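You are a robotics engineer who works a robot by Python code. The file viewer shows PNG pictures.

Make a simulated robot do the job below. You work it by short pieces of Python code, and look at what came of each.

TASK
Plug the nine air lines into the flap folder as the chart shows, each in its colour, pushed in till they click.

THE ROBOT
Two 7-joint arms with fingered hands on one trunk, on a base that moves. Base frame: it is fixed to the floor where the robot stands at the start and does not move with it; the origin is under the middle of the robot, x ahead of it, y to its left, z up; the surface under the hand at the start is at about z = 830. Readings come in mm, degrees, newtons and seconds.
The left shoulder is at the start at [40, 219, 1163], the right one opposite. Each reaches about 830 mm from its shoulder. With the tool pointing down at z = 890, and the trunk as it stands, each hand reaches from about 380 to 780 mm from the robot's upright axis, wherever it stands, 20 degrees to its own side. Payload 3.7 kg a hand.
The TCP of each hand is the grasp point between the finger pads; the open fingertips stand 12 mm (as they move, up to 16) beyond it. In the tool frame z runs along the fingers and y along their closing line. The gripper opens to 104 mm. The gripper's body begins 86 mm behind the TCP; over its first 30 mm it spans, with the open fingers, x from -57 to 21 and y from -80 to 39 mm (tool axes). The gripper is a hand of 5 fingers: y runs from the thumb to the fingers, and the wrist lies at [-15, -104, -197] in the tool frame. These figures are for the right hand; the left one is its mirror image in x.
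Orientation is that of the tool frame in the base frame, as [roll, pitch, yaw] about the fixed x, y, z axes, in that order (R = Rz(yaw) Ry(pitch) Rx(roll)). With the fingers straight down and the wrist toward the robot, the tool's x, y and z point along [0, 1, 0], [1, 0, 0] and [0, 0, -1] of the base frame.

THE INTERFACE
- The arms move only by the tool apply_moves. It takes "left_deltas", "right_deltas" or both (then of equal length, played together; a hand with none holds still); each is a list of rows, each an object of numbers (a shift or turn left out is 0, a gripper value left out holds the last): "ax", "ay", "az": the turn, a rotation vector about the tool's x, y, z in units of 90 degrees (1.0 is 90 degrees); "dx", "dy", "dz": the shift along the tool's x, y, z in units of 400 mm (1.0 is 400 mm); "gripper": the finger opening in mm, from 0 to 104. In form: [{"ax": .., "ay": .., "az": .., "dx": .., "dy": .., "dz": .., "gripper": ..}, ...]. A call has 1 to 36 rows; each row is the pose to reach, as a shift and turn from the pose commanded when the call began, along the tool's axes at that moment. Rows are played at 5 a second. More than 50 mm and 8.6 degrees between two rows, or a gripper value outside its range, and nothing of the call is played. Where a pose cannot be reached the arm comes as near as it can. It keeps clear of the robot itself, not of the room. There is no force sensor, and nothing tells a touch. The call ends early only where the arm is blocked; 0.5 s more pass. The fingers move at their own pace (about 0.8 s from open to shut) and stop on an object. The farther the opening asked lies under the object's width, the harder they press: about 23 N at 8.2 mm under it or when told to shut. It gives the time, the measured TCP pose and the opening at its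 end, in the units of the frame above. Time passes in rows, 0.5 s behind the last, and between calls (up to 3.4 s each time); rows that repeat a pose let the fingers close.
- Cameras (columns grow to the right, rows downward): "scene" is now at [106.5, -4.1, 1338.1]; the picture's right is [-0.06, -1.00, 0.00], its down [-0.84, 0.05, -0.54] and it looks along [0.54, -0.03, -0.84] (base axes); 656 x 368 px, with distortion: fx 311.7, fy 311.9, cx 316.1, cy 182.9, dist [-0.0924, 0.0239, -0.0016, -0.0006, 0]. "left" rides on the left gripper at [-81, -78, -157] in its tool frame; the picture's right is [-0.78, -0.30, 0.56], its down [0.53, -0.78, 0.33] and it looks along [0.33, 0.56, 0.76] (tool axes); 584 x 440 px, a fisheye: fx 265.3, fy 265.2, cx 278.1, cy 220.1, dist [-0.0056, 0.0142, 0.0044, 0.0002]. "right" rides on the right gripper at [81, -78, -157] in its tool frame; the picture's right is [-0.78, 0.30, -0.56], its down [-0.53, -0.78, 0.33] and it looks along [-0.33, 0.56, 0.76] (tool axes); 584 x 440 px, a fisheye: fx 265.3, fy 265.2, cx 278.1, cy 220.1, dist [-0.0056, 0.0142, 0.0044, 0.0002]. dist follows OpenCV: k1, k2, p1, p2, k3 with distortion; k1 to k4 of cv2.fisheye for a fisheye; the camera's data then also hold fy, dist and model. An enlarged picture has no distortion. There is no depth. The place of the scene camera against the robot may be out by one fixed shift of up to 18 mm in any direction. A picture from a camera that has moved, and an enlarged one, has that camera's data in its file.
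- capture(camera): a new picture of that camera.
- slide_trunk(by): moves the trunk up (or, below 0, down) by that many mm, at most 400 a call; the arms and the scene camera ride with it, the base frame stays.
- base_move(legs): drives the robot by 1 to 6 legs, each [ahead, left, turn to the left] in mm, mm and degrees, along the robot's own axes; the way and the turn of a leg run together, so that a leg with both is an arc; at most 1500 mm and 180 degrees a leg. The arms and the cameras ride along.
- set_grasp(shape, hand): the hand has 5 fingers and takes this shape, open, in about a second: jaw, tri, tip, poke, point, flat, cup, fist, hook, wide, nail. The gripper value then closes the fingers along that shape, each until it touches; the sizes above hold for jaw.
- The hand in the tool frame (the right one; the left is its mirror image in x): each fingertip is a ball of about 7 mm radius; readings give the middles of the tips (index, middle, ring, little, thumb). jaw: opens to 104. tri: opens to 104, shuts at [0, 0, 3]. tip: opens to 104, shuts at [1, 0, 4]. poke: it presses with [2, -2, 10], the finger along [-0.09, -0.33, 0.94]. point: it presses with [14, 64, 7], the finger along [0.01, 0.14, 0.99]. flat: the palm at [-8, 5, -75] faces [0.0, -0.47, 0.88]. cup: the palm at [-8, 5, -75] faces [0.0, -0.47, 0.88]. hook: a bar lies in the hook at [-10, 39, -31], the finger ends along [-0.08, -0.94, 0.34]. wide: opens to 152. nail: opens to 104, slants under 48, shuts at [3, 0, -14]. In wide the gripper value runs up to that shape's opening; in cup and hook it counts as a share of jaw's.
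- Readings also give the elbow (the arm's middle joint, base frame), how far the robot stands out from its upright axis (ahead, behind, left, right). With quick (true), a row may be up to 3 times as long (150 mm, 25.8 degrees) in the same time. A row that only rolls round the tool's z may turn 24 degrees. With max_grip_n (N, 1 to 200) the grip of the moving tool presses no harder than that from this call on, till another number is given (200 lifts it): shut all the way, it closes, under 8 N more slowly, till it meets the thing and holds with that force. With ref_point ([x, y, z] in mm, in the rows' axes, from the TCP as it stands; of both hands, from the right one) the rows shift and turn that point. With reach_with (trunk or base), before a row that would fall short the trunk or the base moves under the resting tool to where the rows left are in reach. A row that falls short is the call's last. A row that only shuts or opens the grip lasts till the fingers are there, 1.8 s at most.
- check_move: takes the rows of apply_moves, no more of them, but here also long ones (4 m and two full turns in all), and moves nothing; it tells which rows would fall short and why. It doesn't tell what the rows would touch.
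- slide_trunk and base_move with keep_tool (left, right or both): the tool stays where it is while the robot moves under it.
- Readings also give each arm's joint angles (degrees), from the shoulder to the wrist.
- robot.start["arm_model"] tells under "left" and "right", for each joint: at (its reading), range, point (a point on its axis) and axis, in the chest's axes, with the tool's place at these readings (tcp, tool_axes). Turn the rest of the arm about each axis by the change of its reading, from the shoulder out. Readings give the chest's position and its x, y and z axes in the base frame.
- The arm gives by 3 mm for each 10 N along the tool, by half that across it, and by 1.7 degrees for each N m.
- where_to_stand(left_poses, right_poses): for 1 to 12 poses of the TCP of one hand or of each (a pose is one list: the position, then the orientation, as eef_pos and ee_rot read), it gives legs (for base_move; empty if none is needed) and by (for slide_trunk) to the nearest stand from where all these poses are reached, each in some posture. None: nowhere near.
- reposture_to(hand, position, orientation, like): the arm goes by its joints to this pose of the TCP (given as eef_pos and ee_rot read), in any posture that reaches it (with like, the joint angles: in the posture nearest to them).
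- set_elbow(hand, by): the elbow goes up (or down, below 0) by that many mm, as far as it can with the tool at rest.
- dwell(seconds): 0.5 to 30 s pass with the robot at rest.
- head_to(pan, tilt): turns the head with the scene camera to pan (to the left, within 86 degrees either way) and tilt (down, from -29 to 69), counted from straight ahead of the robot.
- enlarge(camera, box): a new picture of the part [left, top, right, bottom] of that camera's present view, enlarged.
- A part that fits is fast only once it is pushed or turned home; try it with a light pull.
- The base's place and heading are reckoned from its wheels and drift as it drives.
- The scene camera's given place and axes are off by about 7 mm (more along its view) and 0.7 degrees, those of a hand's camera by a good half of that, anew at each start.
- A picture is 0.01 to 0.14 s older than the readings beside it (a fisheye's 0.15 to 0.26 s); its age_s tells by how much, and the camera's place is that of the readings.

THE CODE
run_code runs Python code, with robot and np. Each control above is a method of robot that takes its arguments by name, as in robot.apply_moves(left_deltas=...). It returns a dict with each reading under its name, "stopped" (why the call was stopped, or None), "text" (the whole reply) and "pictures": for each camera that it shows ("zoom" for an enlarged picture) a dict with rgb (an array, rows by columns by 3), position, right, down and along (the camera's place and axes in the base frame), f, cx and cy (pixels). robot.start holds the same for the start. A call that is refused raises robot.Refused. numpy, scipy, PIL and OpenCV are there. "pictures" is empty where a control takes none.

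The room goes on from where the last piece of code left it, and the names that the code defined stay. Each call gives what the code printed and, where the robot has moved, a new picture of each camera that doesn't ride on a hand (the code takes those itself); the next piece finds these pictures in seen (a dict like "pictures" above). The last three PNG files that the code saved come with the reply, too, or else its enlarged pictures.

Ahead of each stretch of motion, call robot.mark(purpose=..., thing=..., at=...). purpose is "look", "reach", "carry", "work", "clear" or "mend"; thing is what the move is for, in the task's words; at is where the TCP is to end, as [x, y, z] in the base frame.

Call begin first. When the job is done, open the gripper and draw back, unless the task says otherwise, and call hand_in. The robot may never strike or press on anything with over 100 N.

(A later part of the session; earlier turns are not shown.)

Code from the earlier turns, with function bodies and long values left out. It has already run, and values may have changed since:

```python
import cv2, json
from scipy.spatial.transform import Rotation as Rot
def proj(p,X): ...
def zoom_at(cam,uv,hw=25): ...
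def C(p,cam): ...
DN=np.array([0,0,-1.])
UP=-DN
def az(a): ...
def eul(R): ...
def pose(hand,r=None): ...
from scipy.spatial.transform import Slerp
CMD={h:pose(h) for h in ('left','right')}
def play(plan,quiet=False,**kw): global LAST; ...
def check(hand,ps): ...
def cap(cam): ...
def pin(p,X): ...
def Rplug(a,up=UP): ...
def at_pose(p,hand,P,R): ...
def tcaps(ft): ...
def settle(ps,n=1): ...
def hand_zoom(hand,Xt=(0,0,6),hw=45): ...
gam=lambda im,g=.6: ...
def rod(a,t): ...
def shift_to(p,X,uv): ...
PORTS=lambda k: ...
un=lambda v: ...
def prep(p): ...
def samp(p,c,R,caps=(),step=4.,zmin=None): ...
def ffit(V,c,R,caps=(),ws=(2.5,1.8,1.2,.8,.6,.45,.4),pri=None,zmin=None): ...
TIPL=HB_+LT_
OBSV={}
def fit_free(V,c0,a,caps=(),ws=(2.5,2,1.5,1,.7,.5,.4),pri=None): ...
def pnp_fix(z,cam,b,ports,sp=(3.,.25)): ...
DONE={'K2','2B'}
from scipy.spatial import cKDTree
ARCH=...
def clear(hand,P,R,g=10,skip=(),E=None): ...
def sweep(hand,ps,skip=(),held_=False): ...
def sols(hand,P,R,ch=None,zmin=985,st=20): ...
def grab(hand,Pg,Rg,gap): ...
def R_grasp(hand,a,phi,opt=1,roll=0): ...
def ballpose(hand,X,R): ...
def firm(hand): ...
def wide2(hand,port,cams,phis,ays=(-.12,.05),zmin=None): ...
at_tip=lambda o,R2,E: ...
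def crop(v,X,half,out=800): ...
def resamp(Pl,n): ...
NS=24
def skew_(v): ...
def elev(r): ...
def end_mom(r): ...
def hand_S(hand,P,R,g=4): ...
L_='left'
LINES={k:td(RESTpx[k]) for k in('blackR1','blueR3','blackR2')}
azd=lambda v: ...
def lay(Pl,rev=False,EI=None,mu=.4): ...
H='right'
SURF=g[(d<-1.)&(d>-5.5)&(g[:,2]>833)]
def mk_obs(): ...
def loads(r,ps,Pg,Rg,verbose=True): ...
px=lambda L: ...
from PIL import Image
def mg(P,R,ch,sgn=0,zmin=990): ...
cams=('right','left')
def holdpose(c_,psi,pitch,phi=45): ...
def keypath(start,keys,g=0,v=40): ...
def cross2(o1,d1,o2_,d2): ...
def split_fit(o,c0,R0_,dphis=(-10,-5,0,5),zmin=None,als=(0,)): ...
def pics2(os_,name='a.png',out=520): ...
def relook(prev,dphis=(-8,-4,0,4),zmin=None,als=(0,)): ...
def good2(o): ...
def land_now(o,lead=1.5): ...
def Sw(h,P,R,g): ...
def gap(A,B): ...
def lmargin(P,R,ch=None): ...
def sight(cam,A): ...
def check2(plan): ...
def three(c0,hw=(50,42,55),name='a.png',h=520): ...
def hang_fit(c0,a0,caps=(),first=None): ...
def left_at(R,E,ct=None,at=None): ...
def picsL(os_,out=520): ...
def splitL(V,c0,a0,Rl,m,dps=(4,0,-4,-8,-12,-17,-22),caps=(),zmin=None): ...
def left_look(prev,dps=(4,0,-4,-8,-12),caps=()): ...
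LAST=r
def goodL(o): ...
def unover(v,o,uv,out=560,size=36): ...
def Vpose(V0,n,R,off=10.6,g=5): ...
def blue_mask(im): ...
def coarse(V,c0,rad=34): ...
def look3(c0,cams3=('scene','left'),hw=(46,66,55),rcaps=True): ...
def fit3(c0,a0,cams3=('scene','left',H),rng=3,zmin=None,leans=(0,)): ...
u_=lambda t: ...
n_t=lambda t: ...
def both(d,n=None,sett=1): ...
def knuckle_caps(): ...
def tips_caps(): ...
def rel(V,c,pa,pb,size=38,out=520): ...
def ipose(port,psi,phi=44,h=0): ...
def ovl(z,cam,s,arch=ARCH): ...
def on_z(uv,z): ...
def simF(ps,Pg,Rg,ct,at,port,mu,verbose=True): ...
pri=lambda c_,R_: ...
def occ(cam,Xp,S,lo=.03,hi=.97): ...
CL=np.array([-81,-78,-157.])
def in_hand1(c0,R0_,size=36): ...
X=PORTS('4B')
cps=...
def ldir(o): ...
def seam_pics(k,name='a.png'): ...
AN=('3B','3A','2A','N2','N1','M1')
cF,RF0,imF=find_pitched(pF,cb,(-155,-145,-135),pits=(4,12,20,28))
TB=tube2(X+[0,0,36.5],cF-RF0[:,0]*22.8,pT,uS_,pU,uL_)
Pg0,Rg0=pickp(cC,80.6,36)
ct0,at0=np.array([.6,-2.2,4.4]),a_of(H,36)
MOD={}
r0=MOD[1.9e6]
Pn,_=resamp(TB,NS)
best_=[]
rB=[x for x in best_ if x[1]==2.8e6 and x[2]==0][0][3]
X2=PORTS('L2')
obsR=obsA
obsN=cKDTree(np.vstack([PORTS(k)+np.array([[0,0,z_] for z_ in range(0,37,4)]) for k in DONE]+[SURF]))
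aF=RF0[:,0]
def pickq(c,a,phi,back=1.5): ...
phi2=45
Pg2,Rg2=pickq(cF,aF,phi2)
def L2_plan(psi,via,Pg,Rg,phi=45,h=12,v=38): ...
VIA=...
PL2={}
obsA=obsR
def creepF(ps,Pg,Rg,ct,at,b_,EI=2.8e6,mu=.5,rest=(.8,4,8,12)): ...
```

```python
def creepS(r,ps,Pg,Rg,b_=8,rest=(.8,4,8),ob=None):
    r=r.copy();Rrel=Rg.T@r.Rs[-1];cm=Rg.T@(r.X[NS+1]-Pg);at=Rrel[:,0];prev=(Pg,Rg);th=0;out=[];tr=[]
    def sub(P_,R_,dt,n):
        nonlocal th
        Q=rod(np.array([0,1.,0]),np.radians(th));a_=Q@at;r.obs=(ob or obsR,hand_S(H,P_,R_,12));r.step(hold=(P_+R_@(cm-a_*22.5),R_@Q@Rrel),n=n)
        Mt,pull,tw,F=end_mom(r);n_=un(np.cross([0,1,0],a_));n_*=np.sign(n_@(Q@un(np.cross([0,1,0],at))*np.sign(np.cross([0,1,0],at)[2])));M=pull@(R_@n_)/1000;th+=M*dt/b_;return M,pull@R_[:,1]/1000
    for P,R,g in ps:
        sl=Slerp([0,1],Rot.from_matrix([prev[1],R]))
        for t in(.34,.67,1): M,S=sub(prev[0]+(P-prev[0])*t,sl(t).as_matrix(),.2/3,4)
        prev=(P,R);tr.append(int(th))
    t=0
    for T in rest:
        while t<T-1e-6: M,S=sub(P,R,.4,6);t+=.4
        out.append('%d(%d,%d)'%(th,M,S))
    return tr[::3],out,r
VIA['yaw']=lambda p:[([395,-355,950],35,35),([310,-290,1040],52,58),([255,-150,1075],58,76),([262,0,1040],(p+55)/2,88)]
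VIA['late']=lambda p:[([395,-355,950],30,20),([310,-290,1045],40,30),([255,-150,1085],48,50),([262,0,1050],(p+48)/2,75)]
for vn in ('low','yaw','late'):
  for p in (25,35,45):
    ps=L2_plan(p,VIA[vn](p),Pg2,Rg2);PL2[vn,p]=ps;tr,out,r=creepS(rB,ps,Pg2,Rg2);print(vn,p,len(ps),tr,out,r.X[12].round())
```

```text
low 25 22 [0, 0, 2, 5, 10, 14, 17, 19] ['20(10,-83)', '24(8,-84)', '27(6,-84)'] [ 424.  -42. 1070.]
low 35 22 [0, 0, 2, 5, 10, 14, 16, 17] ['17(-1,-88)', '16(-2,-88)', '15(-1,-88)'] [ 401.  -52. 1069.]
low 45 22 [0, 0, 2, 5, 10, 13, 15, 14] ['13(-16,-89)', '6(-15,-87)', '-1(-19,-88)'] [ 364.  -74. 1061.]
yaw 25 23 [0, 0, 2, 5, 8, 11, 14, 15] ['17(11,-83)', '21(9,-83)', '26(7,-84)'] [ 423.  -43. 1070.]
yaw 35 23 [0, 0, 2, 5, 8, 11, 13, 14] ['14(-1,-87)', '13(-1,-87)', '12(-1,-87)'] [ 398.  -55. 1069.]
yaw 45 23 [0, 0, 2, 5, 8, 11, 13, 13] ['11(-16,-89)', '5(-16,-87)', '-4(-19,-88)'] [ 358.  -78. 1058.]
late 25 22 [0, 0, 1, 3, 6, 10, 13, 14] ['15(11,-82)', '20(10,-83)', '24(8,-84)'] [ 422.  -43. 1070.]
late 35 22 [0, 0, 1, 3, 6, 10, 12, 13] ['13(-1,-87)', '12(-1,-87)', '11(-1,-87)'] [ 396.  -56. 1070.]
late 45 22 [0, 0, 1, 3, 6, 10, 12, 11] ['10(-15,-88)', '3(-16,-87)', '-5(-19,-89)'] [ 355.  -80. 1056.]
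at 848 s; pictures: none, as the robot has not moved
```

```python
phi2=46;Pg2,Rg2=pickq(cF,aF,phi2);off=np.array([1.8,-1.2,.8]);P,R=CMD[H];fh=un(R[:,2]*[1,1,0])
ARCH['4B']=TB.copy()
Ph2=Pg2-off+[0,0,22];sols(H,Ph2,Rg2,zmin=950)
P1=P+[0,0,-2.5];sl=Slerp([0,1],Rot.from_matrix([R,Rg2]))
keys=[(P1-fh*18+[0,0,3],R),(P1-fh*48+[4,-10,6],sl(.04).as_matrix()),(np.array([432,-292,902.]),sl(.3).as_matrix()),(np.array([442,-326,892.]),sl(.68).as_matrix()),(Ph2+[0,0,14],sl(.96).as_matrix()),(Ph2,Rg2)]
ps=settle([(P1,R,24.),(P1,R,24.)]+keypath((P1,R),keys,g=24.,v=30));print(len(ps),check(H,ps));sweep(H,ps)
psA=ps;cps2=L2_plan(40,VIA['late'](40),Pg2,Rg2,phi=46);sweep(H,cps2,skip=('4B',))
SLo=Sw(L_,*CMD[L_],30);print([int(gap(SLo,Sw(H,p_,r_,12))) for p_,r_,_ in cps2[-10:]])
camL=CMD[L_][0]+CMD[L_][1]@CL
for f_ in (46,34): print(f_,[round(occ(camL,X2+[0,0,z_],Sw(H,*ipose('L2',40,f_,12),12)),1) for z_ in (0,12,20,26,58)],[round(occ(camL,X2+[0,0,z_],Sw(H,*ipose('L2',40,f_,0),12)),1) for z_ in (0,8,14)])
qs=[mg(p,r,None,sgn=-1,zmin=1000) for p,r,_ in cps2[::2]];print([int(x[0]) for x in qs]);print([int(x[2][2]) if x[2] is not None else 0 for x in qs])
```

```text
[ 49.  46. -54.  64. 106. -99. -69.] [ 361. -526. 1075.]
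   [ 63.  50. -81.  64. 122. -89. -73.] [ 379. -531. 1121.]
   [  81.   -8.  115.   64.  -93. -108. -137.] [ 363. -249. 1159.]
   [  78.   49. -110.   64.  140.  -81.  -81.] [ 396. -519. 1167.]
   [  89.   -3.  133.   64. -109.  -97. -135.] [ 382. -271. 1200.]
   [ 49.  46. -54.  64. -74.  99. 111.] [ 361. -526. 1075.]
   [ 63.  50. -81.  64. -58.  89. 107.] [ 379. -531. 1121.]
   [ 81.  -8. 115.  64.  87. 108.  43.] [ 363. -249. 1159.]
   [  78.   49. -110.   64.  -40.   81.   99.] [ 396. -519. 1167.]
   [ 89.  -3. 133.  64.  71.  97.  45.] [ 382. -271. 1200.]
   [  91.   43. -136.   64.  -22.   75.   90.] [ 408. -491. 1207.]
18 every row is in reach
right 
hard  19 19 33 45 58 67 73 77 79 77 75 74 76 72 61 44 22 22
plugs 14 14 37 57 72 82 86 83 81 78 76 72 68 63 52 42 32 32
arch  15 15 21 30 35 38 41 46 53 60 65 65 65 65 57 46 21 21
tips  24 24 33 51 61 57 54 52 50 50 50 50 51 50 47 37 24 24
hard  19 46 78 99 99 99 99 99 99 99 99 99 99 99 99 99 99 99 99 99 78 43
plugs 33 47 71 99 99 99 99 99 99 99 99 99 99 99 99 99 99 99 99 96 79 57
arch  39 51 76 63 50 24 -3 0 26 47 55 67 82 97 99 97 97 85 77 67 50 35
tips  99 99 99 99 99 95 76 63 55 54 56 66 79 90 99 99 88 80 81 90 99 95
[220, 194, 167, 138, 108, 76, 45, 20, 21, 38]
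46 [np.float64(27.2), np.float64(18.7), np.float64(12.9), np.float64(8.5), np.float64(3.0)] [np.float64(16.8), np.float64(11.1), np.float64(6.9)]
34 [np.float64(24.6), np.float64(16.3), np.float64(10.7), np.float64(6.6), np.float64(7.0)] [np.float64(14.4), np.float64(9.1), np.float64(5.2)]
[29, 30, 30, 32, 23, 19, 18, 18, 21, 27, 36]
[1138, 1182, 1222, 1216, 1157, 1183, 1204, 1210, 1196, 1160, 1114]
at 848 s; pictures: scene
```

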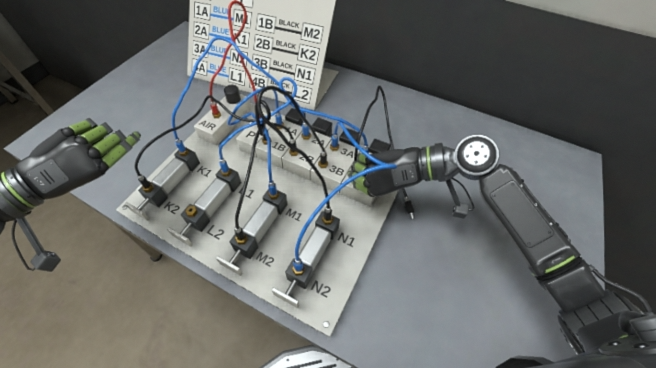

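```python
robot.mark(purpose='clear',thing='black air line plug in port 4B',at=list(psA[4][0]))
play({H:psA[:5]},quiet=True)
robot.mark(purpose='reach',thing='black air line plug for port L2',at=list(Pg2))
play({H:psA[5:]})
def hover2(c0,R0_,pits=(10,17,24),anchor=AN):
    P,R=CMD[H];Pt=pose(H)[0];ft=np.array(LAST['right_fingertips']);caps=[(Pt+R@a_,Pt+R@b_,r_) for a_,b_,r_ in tcaps(ft)];mid=c0*.6+(Pt+R@(ft[0]+ft[4])/2)*.4
    vR=prep(C(at_pose(hand_zoom(H,R.T@(mid-Pt),58),H,Pt,R),H));b=cap('scene');vS=prep(pnp_fix(zoom_at('scene',proj(C(b,'scene'),mid),36),'scene',b,anchor))
    pri=lambda c_,R_:np.array([(c_[2]-max(827-TIPL*R_[2,0],830.1-12.9*R_[2,0]))/.8]);FF=[];ims=[];al=azd(R0_[:,0])
    for v in (vR,vS):
        st=[(c0+az(al)*i+az(al+90)*j,Rplug(az(al)*np.cos(np.radians(p_))+DN*np.sin(np.radians(p_)))) for i in(-5,0,5) for j in(-5,0,5) for p_ in pits]
        res=sorted([ffit([v],c_,R_,caps,ws=(2.5,1.8,1.2,.7),pri=pri) for c_,R_ in st],key=lambda x:-x[2])
        F=max([ffit([v],c_,R_@rod(np.array([1.,0,0]),np.radians(ro)),caps,ws=(1,.7,.5,.4),pri=pri) for c_,R_,_,_ in res[:3] for ro in(0,20,40)],key=lambda x:x[2]);FF.append(F);print(F[0].round(1),eul(F[1]).round(1),F[3])
        im,M_=crop(v,mid,48,860);T=lambda Q:(pin(v,np.array(Q))*M_[0,0]+M_[:,2])
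        for u in T(samp(v,F[0],F[1],caps,step=3)[0]@F[1].T+F[0]): cv2.circle(im,tuple(u.round().astype(int)),1,(255,255,0),-1)
        for i in(0,4):
            Q=Pt+R@ft[i];u=T([Q])[0];rr=7*v['f']/((Q-v['position'])@v['along'])*M_[0,0];cv2.circle(im,tuple(u.round().astype(int)),int(rr),(255,0,255),1);print('  ',u.round(),round(rr))
        ims.append(im)
    Image.fromarray(np.hstack(ims)).save('a.png');return dict(vR=vR,vS=vS,FF=FF,mid=mid,Pt=Pt,P=P,R=R,ft=ft)
hv=hover2(cF,RF0)
```

```text
right t 852.7 pos [ 456.9 -320.   859.7] err [ 1.26 -1.77  0.21] rot err 0.23 gap 25.6 q [  43.   43.  -40.   65.   97. -105.  -67.] elbow [349.9, -516.6, 1053.1] chest z 1217.4
scene tied to ['3B', '3A', '2A'] [-0.61 -0.6   0.07 -0.02  0.02 -0.02]
[ 455.9 -324.1  836.3] [  62.2   21.4 -154.6] [(78, 120)]
   [493. 233.] 63
   [389. 553.] 70
[ 456.2 -321.8  834. ] [   2.7   15.4 -153.6] [(88, 113)]
   [293. 406.] 64
   [622. 325.] 64
at 853 s; pictures: scene, a.png
```

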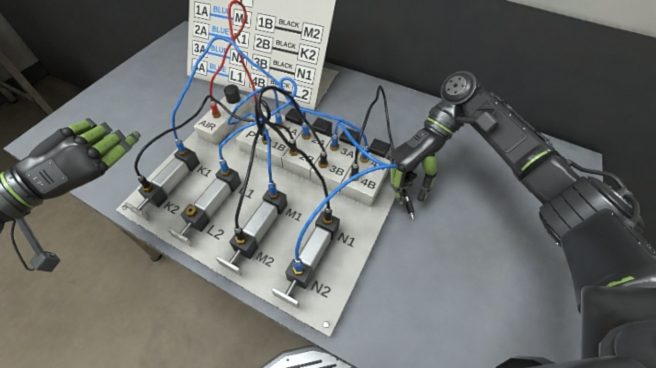

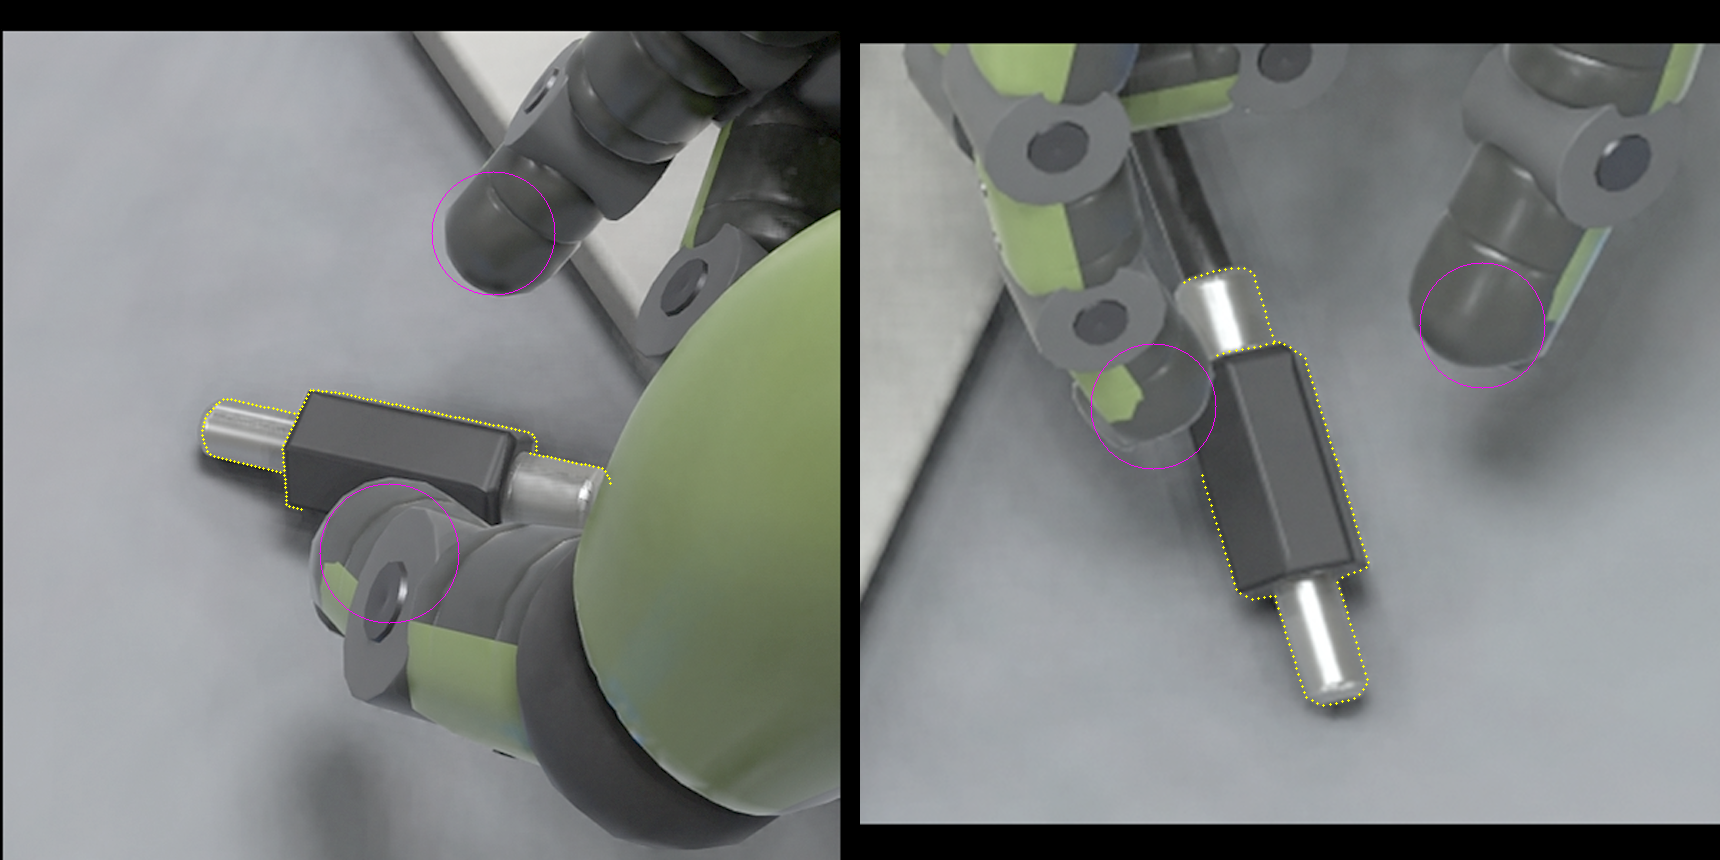

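```python
vS,vR,FF,Pt,R,ft=hv['vS'],hv['vR'],hv['FF'],hv['Pt'],hv['R'],hv['ft']
im,M_=crop(vS,hv['mid'],48,860);Q=Pt+R@(ft[0]+ft[4])/2;u=pin(vS,Q[None])[0]+np.array([-5,-23])/M_[0,0];vS2=shift_to(vS,Q,u)
cH,miss=cross2(vR['position'],un(FF[0][0]-vR['position']),vS2['position'],un(FF[1][0]-vS['position']))
aH=un(np.cross(np.cross(FF[0][0]-vR['position'],FF[0][1][:,0]),np.cross(FF[1][0]-vS['position'],FF[1][1][:,0])));aH*=np.sign(aH@aF)
print(cH,miss,azd(aH),np.degrees(np.arcsin(-aH[2])),vS2['position']-vS['position'])
cC2=cH-(Pt-hv['P']);aU=un(aH+aF);Pg2,Rg2=pickq(cC2,aU,phi2,back=1.0);print(Pg2,Pg2-CMD[H][0])
VIA['late2']=lambda p:[([400,-368,950],30,20),([300,-310,1052],40,32),([245,-160,1088],48,52),([262,-10,1035],(p+48)/2,77)]
cps2=L2_plan(40,VIA['late2'](40),Pg2,Rg2,phi=46);sweep(H,cps2,skip=('4B',));print([int(gap(SLo,Sw(H,p_,r_,12))) for p_,r_,_ in cps2[-10:]]);print(creepS(rB,cps2,Pg2,Rg2)[:2])
```

```text
[ 454.78 -322.8   831.96] 0.3062265708986336 -152.7579581012279 17.320900948931357 [-2.03 -1.02 -1.21]
[ 455.23 -318.8   834.95] [ -0.41  -0.57 -24.54]
hard  18 43 76 99 99 99 99 99 99 99 99 99 99 99 99 99 99 99 99 99 99 77 43
plugs 33 46 71 99 99 99 99 99 99 99 99 99 99 99 99 99 99 99 99 96 91 78 57
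arch  38 50 76 73 67 48 24 15 29 54 70 75 82 91 98 99 96 88 72 67 63 50 35
tips  99 99 99 99 99 99 98 85 77 73 73 75 81 87 90 94 96 75 66 72 86 99 95
[229, 202, 175, 146, 114, 81, 49, 23, 22, 38]
([0, 0, 1, 4, 7, 10, 13, 13], ['13(-7,-88)', '9(-7,-87)', '5(-9,-88)'])
at 853 s; pictures: none, as the robot has not moved
```

```python
robot.mark(purpose='reach',thing='black air line plug for port L2',at=list(Pg2))
ok=grab(H,Pg2,Rg2,24.);print(ok,pose(H)[0]-CMD[H][0])
I=in_hand1(cC2,Rplug(aU))
```

```text
right t 855.3 pos [ 456.2 -319.9  834.3] err [ 0.97 -1.1  -0.65] rot err 0.18 gap 6.1 q [  42.   41.  -41.   61.   95. -104.  -71.] elbow [348.7, -511.9, 1045.6] chest z 1217.4
tips [  1.2   9.4   4.1  -1.1 -13.3   3.6]
True [ 0.97 -1.1  -0.65]
[(97, 161)] [   3.2   16.8 -149.6] at [ 0.7  -0.05  0.71]
   slid 1.5: ct [-0.8 -2.   5.6] beyond 1.8 along -0.7 side 0.0 z 829.6 sep 22.8
at 856 s; pictures: scene, a.png
```

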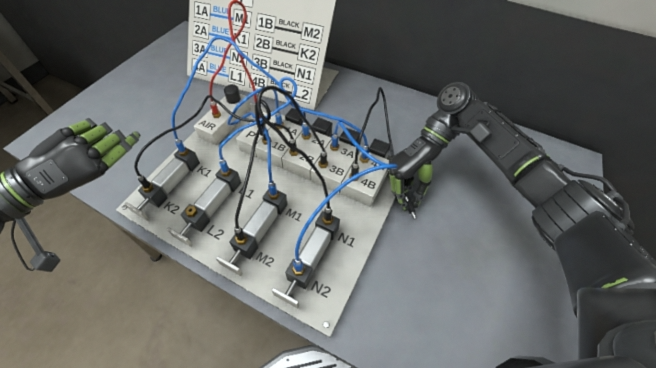

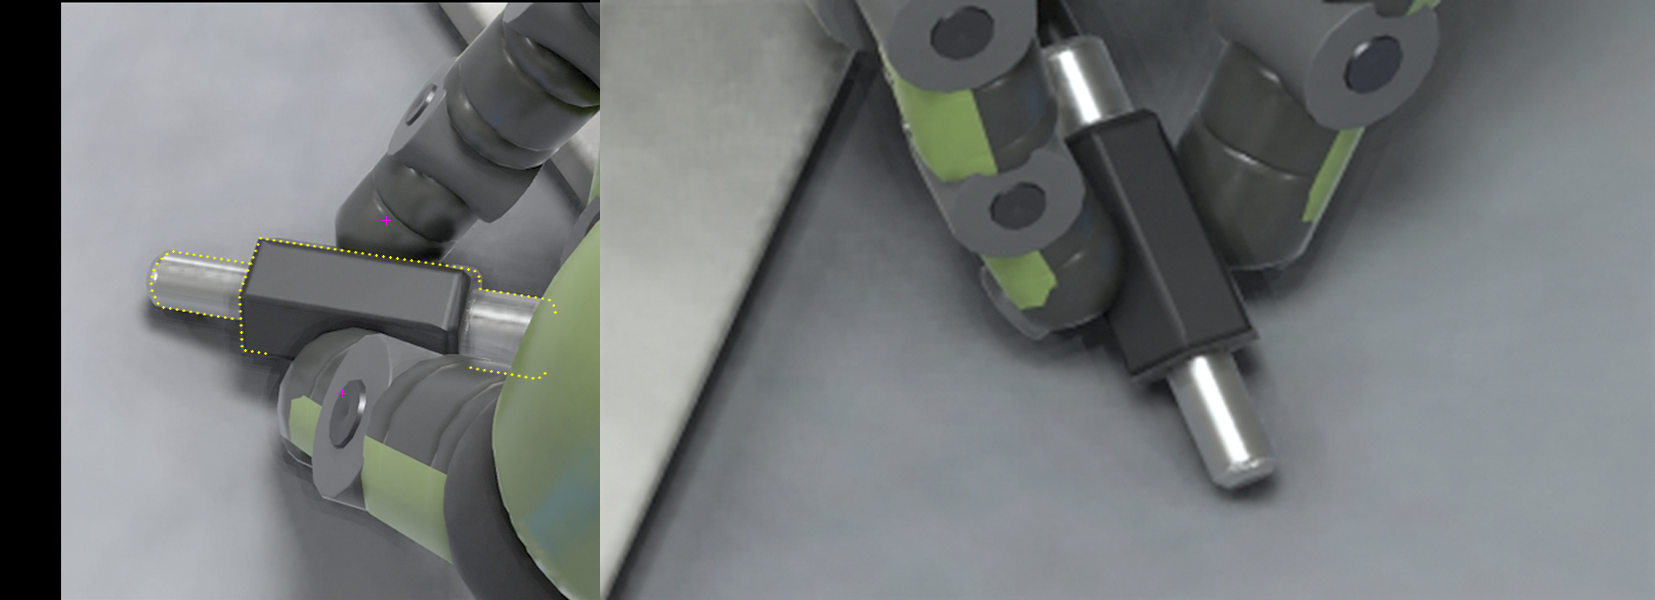

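```python
I2=in_hand1(I['Pt']+I['R']@I['ctd'],I['Rr'])
P,R=CMD[H];ft=I2['ft'];b=cap('scene');c1=P+R@I2['ctd']
vS=prep(pnp_fix(zoom_at('scene',proj(C(b,'scene'),c1+[0,0,3]),26),'scene',b,AN));Pt=pose(H)[0];caps=[(Pt+R@a_-dS_,Pt+R@b_-dS_,r_) for dS_ in [np.array([-2.,-1,-1.2])] for a_,b_,r_ in tcaps(ft)]
F=max([fit_free([vS],c1+[2.5,0,2]+e,I2['Rr'][:,0],caps,ws=(2,1.3,.8,.5,.4),pri=lambda c_,R_:np.array([(c_[2]-c1[2]-2)/1.5])) for e in np.vstack([np.zeros(3),np.eye(3)*2.5,-np.eye(3)*2.5])],key=lambda x:x[2]);print(F[0],eul(F[1]),F[3])
im,M_=crop(vS,c1+[0,0,3],30,900);T=lambda Q:(pin(vS,np.array(Q))*M_[0,0]+M_[:,2])
for u in T(samp(vS,F[0],F[1],caps,step=3)[0]@F[1].T+F[0]): cv2.circle(im,tuple(u.round().astype(int)),1,(255,255,0),-1)
for i in(0,4):
    Q=Pt+R@ft[i]+[2,1,1.2];u=T([Q])[0];rr=7*vS['f']/((Q-vS['position'])@vS['along'])*M_[0,0];cv2.circle(im,tuple(u.round().astype(int)),int(rr),(255,0,255),1);print(u.round(),round(rr))
Image.fromarray(im).save('b.png')
```

```text
[(94, 161)] [   3.8   16.7 -148.3] at [ 0.7  -0.08  0.71]
   slid 0.4: ct [-0.6 -2.   5.5] beyond 1.7 along -0.7 side -0.0 z 829.8 sep 22.8
scene tied to ['3B', '3A', '2A', 'M1'] [-1.34 -0.57  0.58 -0.04  0.01 -0.03]
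[ 456.52 -323.65  832.79] [  -5.52   13.54 -146.9 ] [(61, 125)]
[299. 459.] 105
[603. 373.] 104
at 856 s; pictures: a.png, b.png
```

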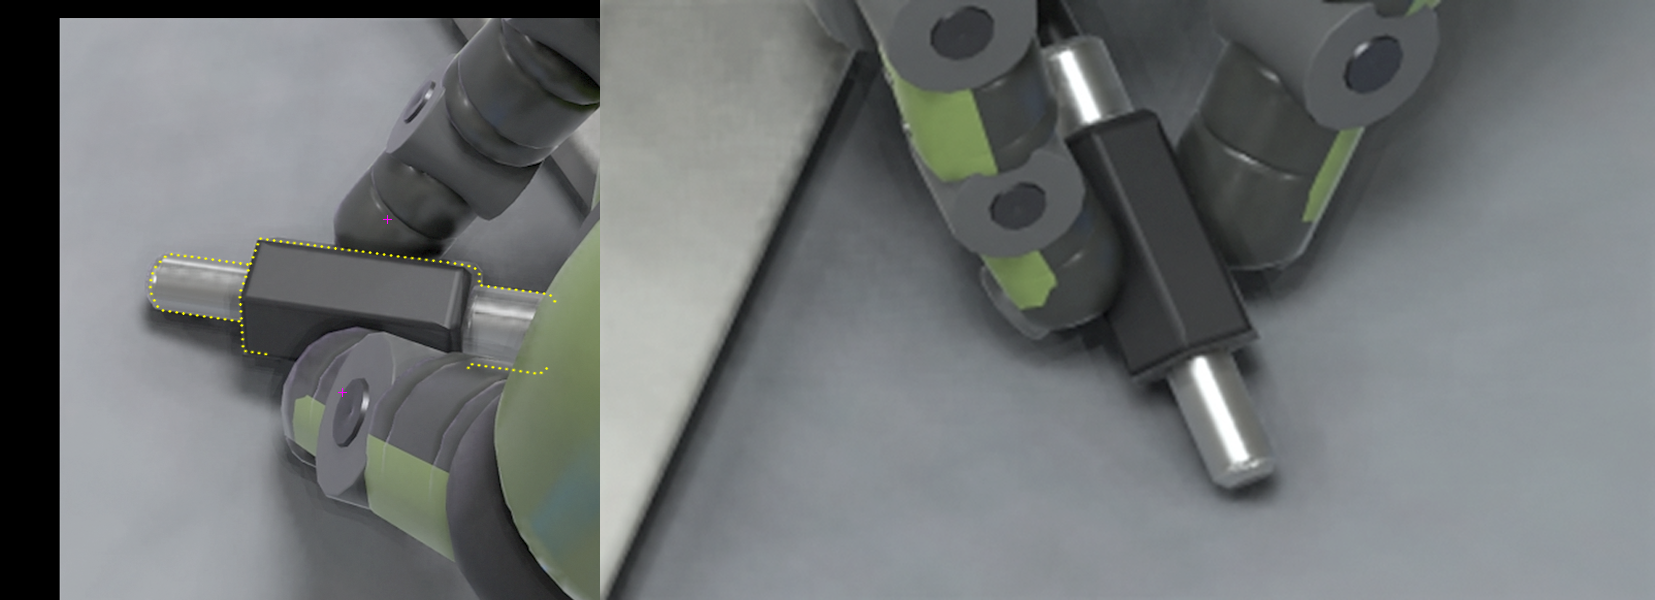

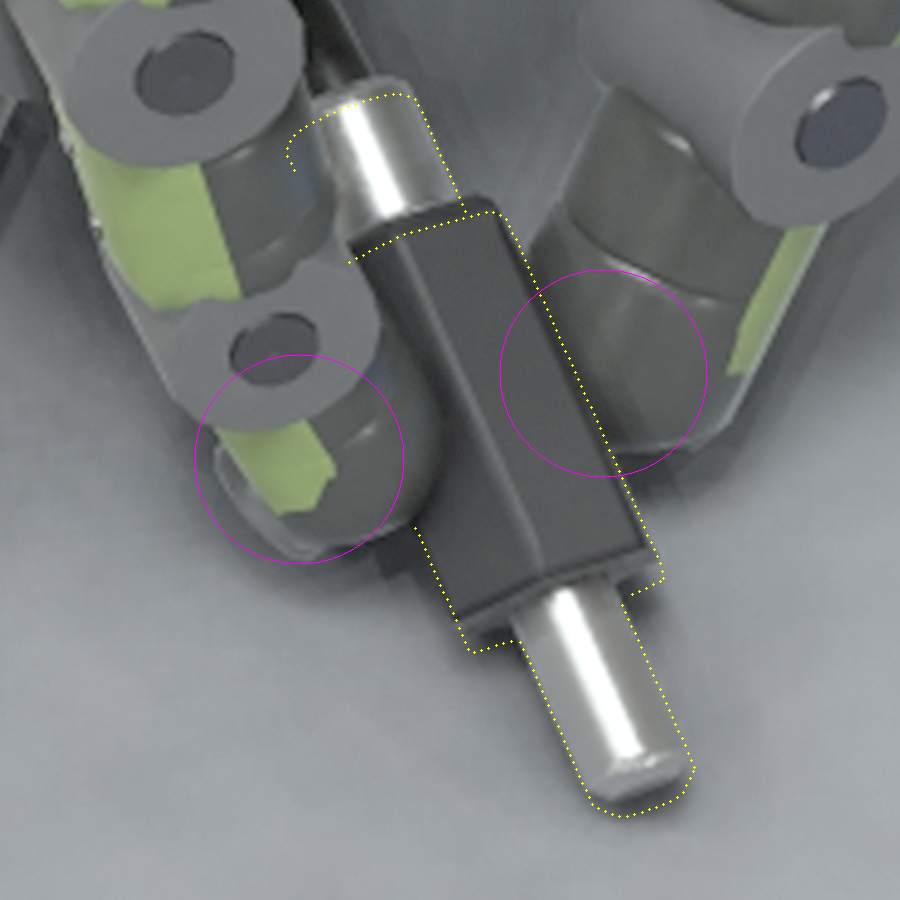

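```python
X=PORTS('L2');Pg2,Rg2=CMD[H]
cps2=L2_plan(40,VIA['late2'](40),Pg2,Rg2,phi=46,h=13);cps2=settle(cps2);t=check(H,cps2);print(len(cps2),t)
if 'every row' in t:
    robot.mark(purpose='carry',thing='black air line to port L2',at=list(cps2[-1][0]))
    play({H:cps2[:2]},quiet=True)
    ft=np.array(LAST['right_fingertips']);print(ft[[0,4]].ravel())
    if ft[0][1]-ft[4][1]>19:
        r=play({H:cps2[2:]});OBSV['scene']=cap('scene');OBSV['left']=cap('left');print(firm(H))
        o=wide2(H,'L2',cams,(16,28,40,52));o=split_fit(o,o['c'],o['Rr'],dphis=(-8,-4,0,4,8));pics2([o],'a.png',out=600)
    else: print('SLIPPED')
```

```text
24 every row is in reach
right 
[  2.2   8.    3.5  -4.3 -12.8   1.6]
right t 861.4 pos [305.6  91.2 927.1] err [ 0.3  -0.57 -1.34] rot err 0.49 gap 4.2 q [ 49.  12. -70. 103.  33. -53. -37.] elbow [338.1, -354.2, 1015.6] chest z 1217.6
tips [  2.    7.5   3.9  -5.  -12.6   2. ]
False
t 861.4 tip [ 8.8 -6.7 16.8] uv 10.0 -4.7 tilt 15.0 phi 41.3 axis [ 0.1  -0.24 -0.97] ct [-2.1 -3.   5. ] [(90, 167), (94, 155)] [0.53 0.53] [ 3.  -0.6  1. ] [  2.    7.5   3.9  -5.  -12.6   2. ]
tip [ 8.8 -6.6 16.7] miss 0.2 tilt 14.8 phi 41.4 axis [ 0.1  -0.24 -0.97] ct [-2.1 -3.   5. ] [(97, 167), (81, 86)] [0.53 0.53] [ 3.  -0.6  1. ] [  2.    7.5   3.9  -5.  -12.6   2. ]
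at 861 s; pictures: scene, a.png
```

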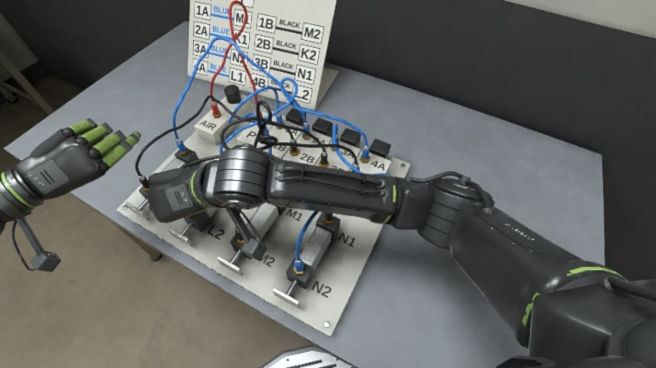

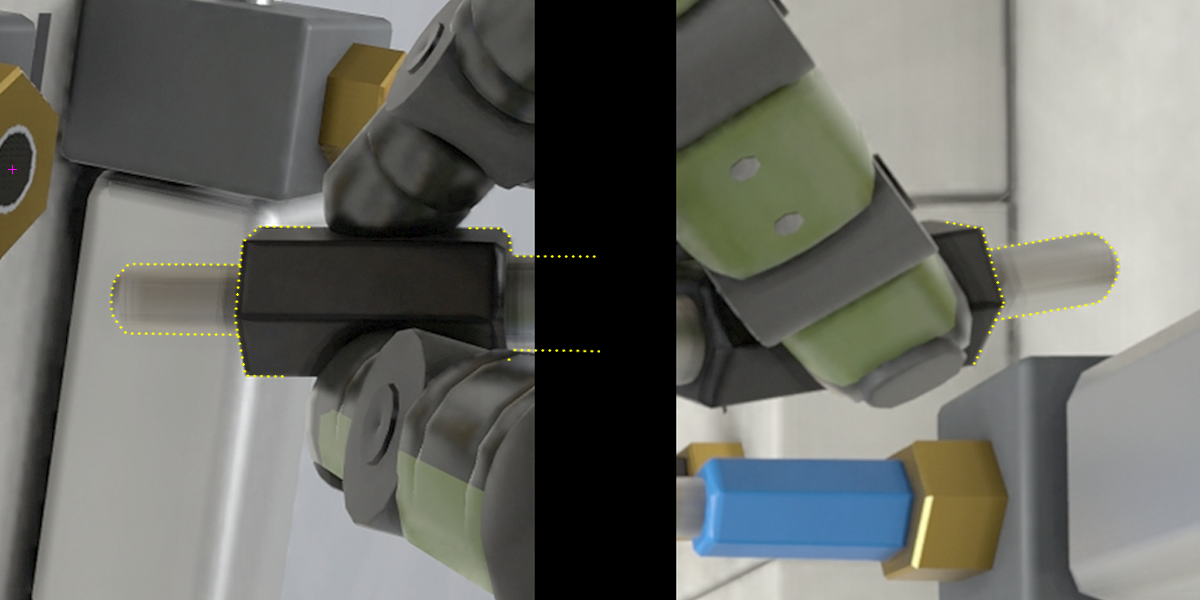

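```python
o=relook(o,dphis=(-4,0,4));pics2([o],'a.png',out=500)
P,R=CMD[H];a=o['Rr'][:,0];w=np.cross(a,DN);th=np.degrees(np.arcsin(np.linalg.norm(w)));w=un(w)
for fr in (0,.5,.75,1,1.3):
  for yw in (0,-10):
    R2=rod(UP,np.radians(yw))@rod(w,np.radians(th*fr))@R
    print(fr,yw,[np.round(clear(H,at_tip(o,R2,np.array([0,0,z_]))[0]+o['sh'],R2,9,skip=('4B',))).tolist() for z_ in (3,-18)],int(mg(*at_tip(o,R2,np.array([0,0,0]))[:2],None,sgn=-1,zmin=980)[0]))
b=cap('scene');z=zoom_at('scene',proj(C(b,'scene'),np.array([380,-60,980.])),125);Image.fromarray(gam(cv2.resize(z['rgb'],None,fx=2.2,fy=2.2,interpolation=cv2.INTER_CUBIC),.7)).save('b.png')
bl=cap('left');z=zoom_at('left',proj(C(bl,'left'),np.array([340,40,980.])),150);Image.fromarray(gam(cv2.resize(z['rgb'],None,fx=1.8,fy=1.8,interpolation=cv2.INTER_CUBIC),.65)).save('c.png')
```

```text
tip [ 8.9 -6.7 16.7] miss 0.2 tilt 14.9 phi 41.5 axis [ 0.1  -0.24 -0.97] ct [-2.1 -3.   5.1] [(98, 166), (77, 85)] [0.53 0.53] [ 3.  -0.6  1. ] [  2.    7.5   3.9  -5.  -12.6   2. ]
0 0 [[34.0, 51.0, 35.0, 0.0], [15.0, 37.0, 20.0, 0.0]] 36
0 -10 [[34.0, 55.0, 47.0, 0.0], [15.0, 42.0, 33.0, 0.0]] 32
0.5 0 [[35.0, 39.0, 18.0, 0.0], [16.0, 25.0, 2.0, 0.0]] 40
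0.5 -10 [[34.0, 42.0, 31.0, 0.0], [16.0, 28.0, 16.0, 0.0]] 36
0.75 0 [[34.0, 33.0, 10.0, 0.0], [17.0, 19.0, -6.0, 35.0]] 41
0.75 -10 [[34.0, 35.0, 23.0, 0.0], [16.0, 22.0, 8.0, 0.0]] 38
1 0 [[34.0, 25.0, 1.0, 0.0], [17.0, 13.0, -14.0, 105.0]] 41
1 -10 [[34.0, 29.0, 14.0, 0.0], [17.0, 15.0, 2.0, 0.0]] 38
1.3 0 [[33.0, 18.0, -15.0, 105.0], [15.0, 7.0, -21.0, 145.0]] 41
1.3 -10 [[33.0, 21.0, -2.0, 30.0], [17.0, 8.0, -13.0, 90.0]] 38
at 861 s; pictures: a.png, b.png, c.png
```

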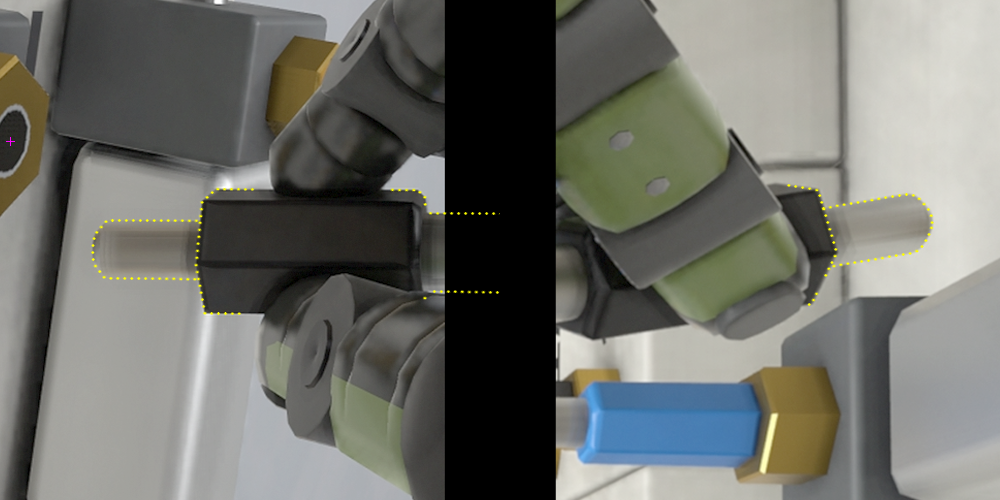

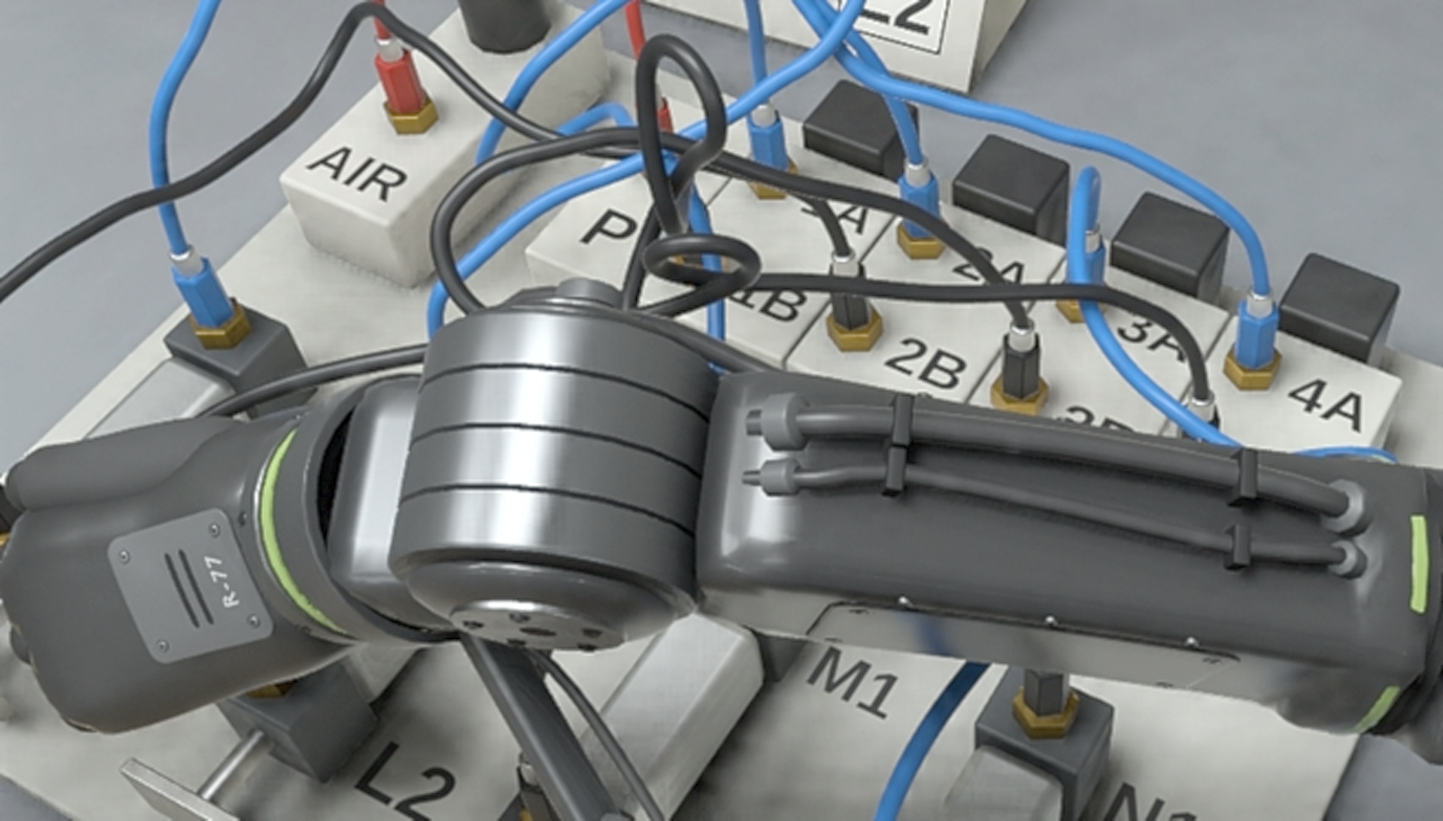

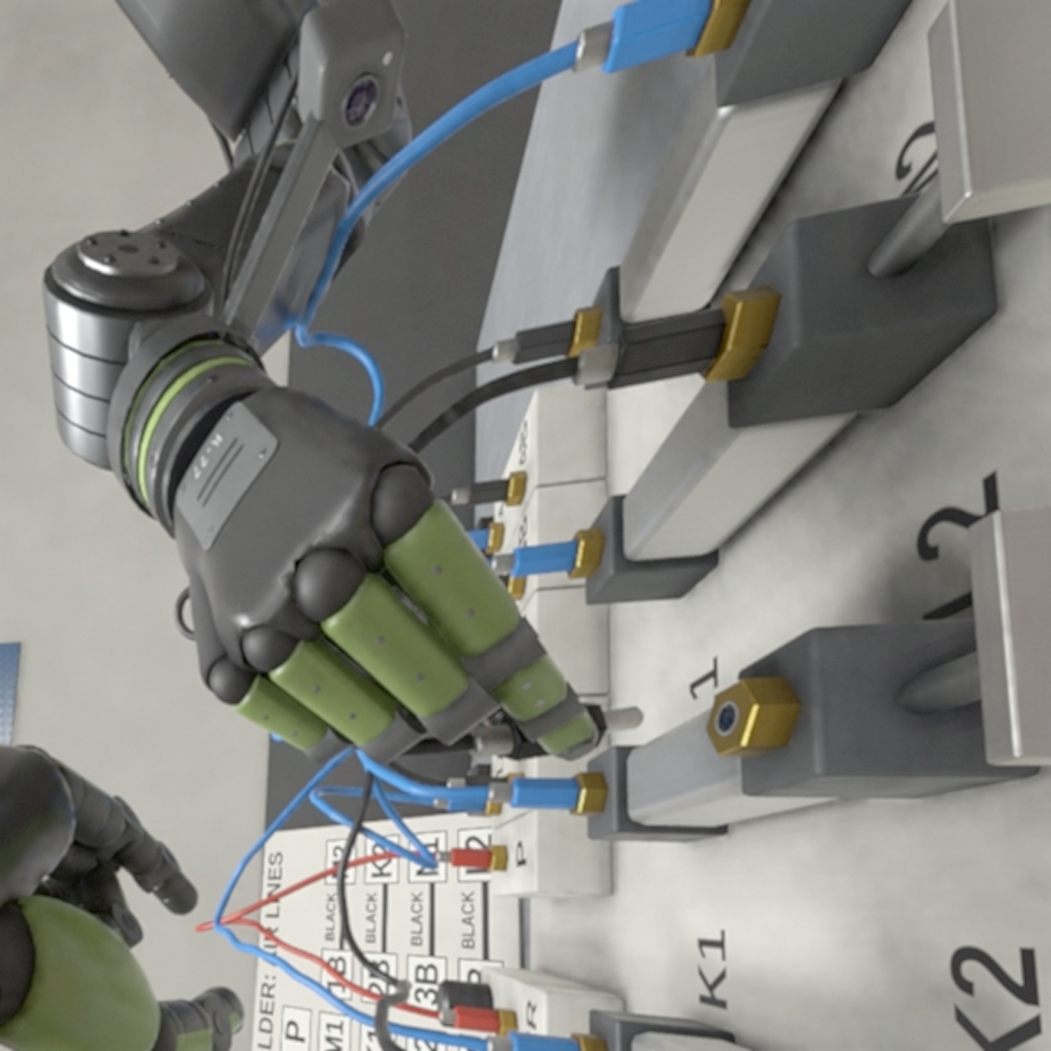

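```python
P,R=CMD[H];R2=rod(UP,np.radians(-7))@rod(w,np.radians(th*.85))@R;P1=at_tip(o,R2,np.array([0,0,4.5]))[0]
sl=Slerp([0,1],Rot.from_matrix([R,R2]));ps=[(P+(P1-P)*t_+[0,0,z_],sl(t_).as_matrix(),0) for t_,z_ in((.35,1.5),(.75,2.5),(1,1.5),(1,0),(1,0))]
robot.mark(purpose='carry',thing='black air line plug into the mouth of port L2',at=list(P1-[0,0,10]))
print(check(H,ps));play({H:ps});o1=relook(o,dphis=(-6,-3,0,3));o=o1
if good2(o) and np.linalg.norm(o['tip'][:2])<2.2 and o['tip'][2]>1.5:
    R=CMD[H][1];ps=[at_tip(o,R,np.array([0,0,z_])) for z_ in(2.5,1,-1,-3,-5)]
    play({H:ps});o=relook(o,dphis=(-4,0,4),zmin=X[2]);pics2([o1,o],'a.png',out=520)
else: pics2([o],'a.png')
```

```text
every row is in reach
right 
right t 862.6 pos [300.4  91.9 916.3] err [ 1.56 -1.39 -1.05] rot err 0.22 gap 4.2 q [ 36.  13. -66. 105.  17. -43. -28.] elbow [295.1, -380.7, 970.1] chest z 1217.6
tip [-0.5 -0.6  4.9] miss 0.3 tilt 3.0 phi 40.5 axis [ 0.   -0.05 -1.  ] ct [-2.3 -3.   5.2] [(126, 168), (88, 104)] [0.5  0.56] [ 2.6 -1.   1.3] [  2.    7.5   3.9  -5.  -12.6   2. ]
right t 864.0 pos [300.2  91.6 908.3] err [ 0.9  -2.29  0.82] rot err 0.15 gap 4.2 q [ 35.  13. -66. 104.  16. -41. -29.] elbow [291.1, -377.8, 966.8] chest z 1217.8
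tip [-0.   0.  -3.7] miss 0.1 tilt 2.9 phi 40.2 axis [-0.01 -0.05 -1.  ] ct [-2.5 -2.9  4.8] [(106, 142), (61, 67)] [0.35 0.47] [ 2.9 -0.9  2.2] [  2.    7.5   3.9  -5.9 -12.4   2. ]
at 864 s; pictures: scene, a.png
```

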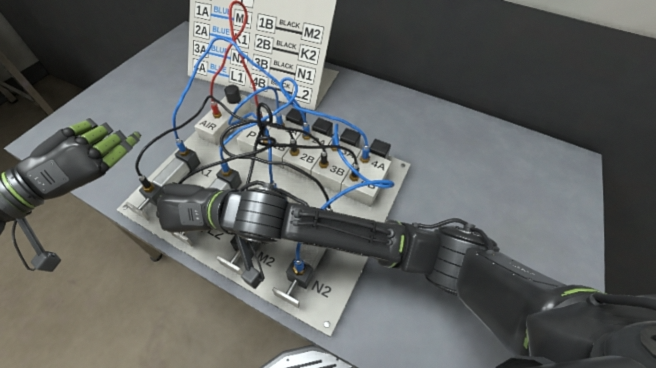

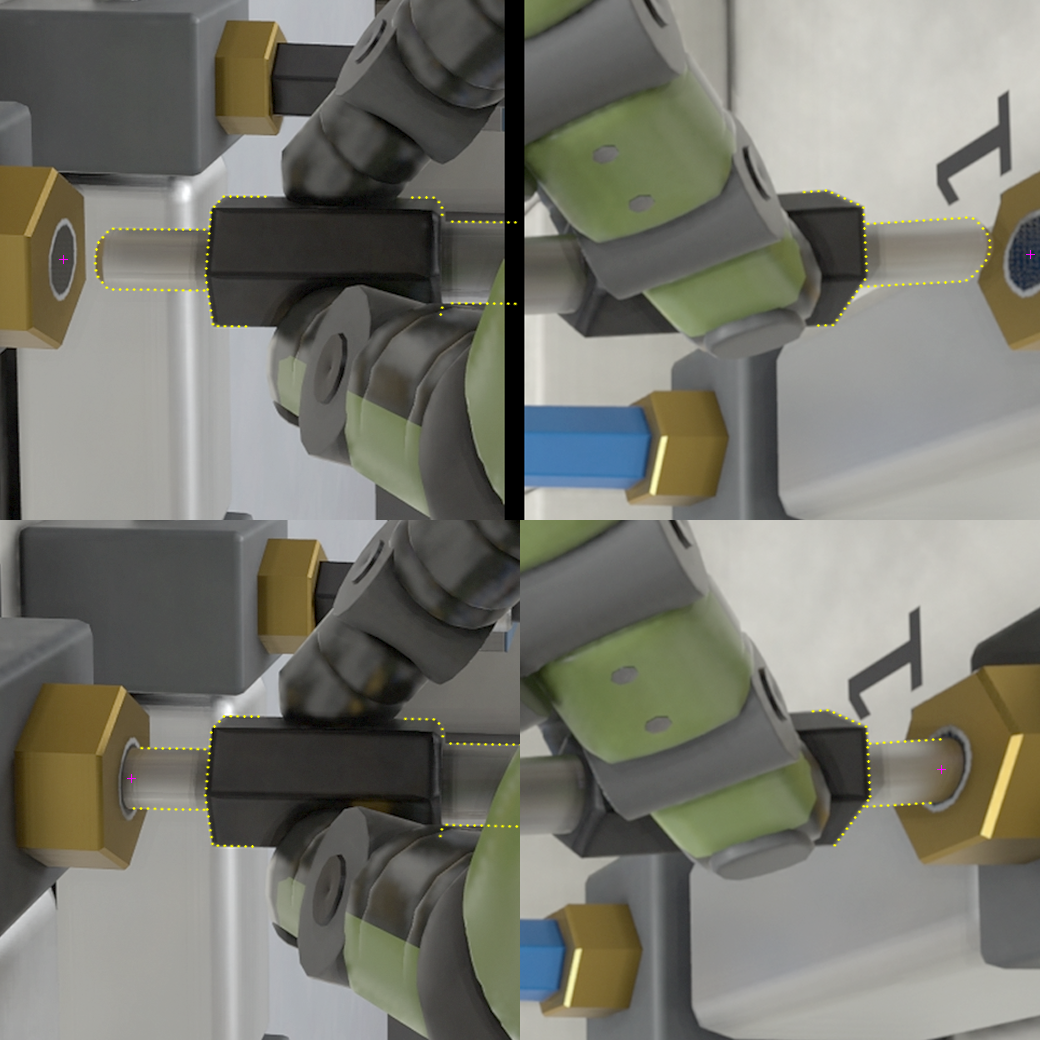

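```python
P,R=CMD[H];E=np.array(LAST['right_elbow'])
for dz,de in ((0,0),(-14,-15),(-14,-35)): print(np.round(clear(H,P+o['sh']+[0,0,dz],R,9,skip=('4B',),E=E+[0,0,de])),np.round(clear(H,P+o['sh']+[0,0,dz],R,9,skip=('4B',))))
base=np.array([1.3,-1.6,-.3])
dxy=(X-o['c'])*[1,1,0];print(dxy)
ps=[(P+dxy*.4+[0,0,-2],R,0),(P+dxy*.7+[0,0,-5],R,0)]
robot.mark(purpose='work',thing='black air line plug into port L2',at=list(P+[0,0,-10]))
play({H:ps});o1=o;o=relook(o,dphis=(-4,0,4),zmin=X[2]);pics2([o],'a.png',out=520)
bl=cap('left');z=zoom_at('left',proj(C(bl,'left'),np.array([260,-90,950.])),90);Image.fromarray(gam(cv2.resize(z['rgb'],None,fx=1.6,fy=1.6,interpolation=cv2.INTER_CUBIC),.65)).save('c.png')
```

```text
[ 28.  26. -19.  95.] [28. 26. 10.  0.]
[ 16.  18. -29. 105.] [16. 18.  0.  0.]
[ 16.  18. -32. 100.] [16. 18.  0.  0.]
[-0.18 -1.35 -0.  ]
right t 864.8 pos [299.8  92.2 905.3] err [ 0.63 -0.75  2.82] rot err 0.16 gap 4.2 q [ 35.  13. -66. 104.  16. -41. -29.] elbow [288.9, -383.4, 967.6] chest z 1217.8
tip [ 0.2 -0.2 -7. ] miss 0.5 tilt 1.7 phi 43.1 axis [ 0.03 -0.01 -1.  ] ct [-2.5 -3.2  3.9] [(99, 127), (36, 42)] [0.36 0.44] [ 2.7 -0.4  3.5] [  2.    7.5   3.9  -5.9 -12.4   2. ]
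at 865 s; pictures: scene, a.png, c.png
```

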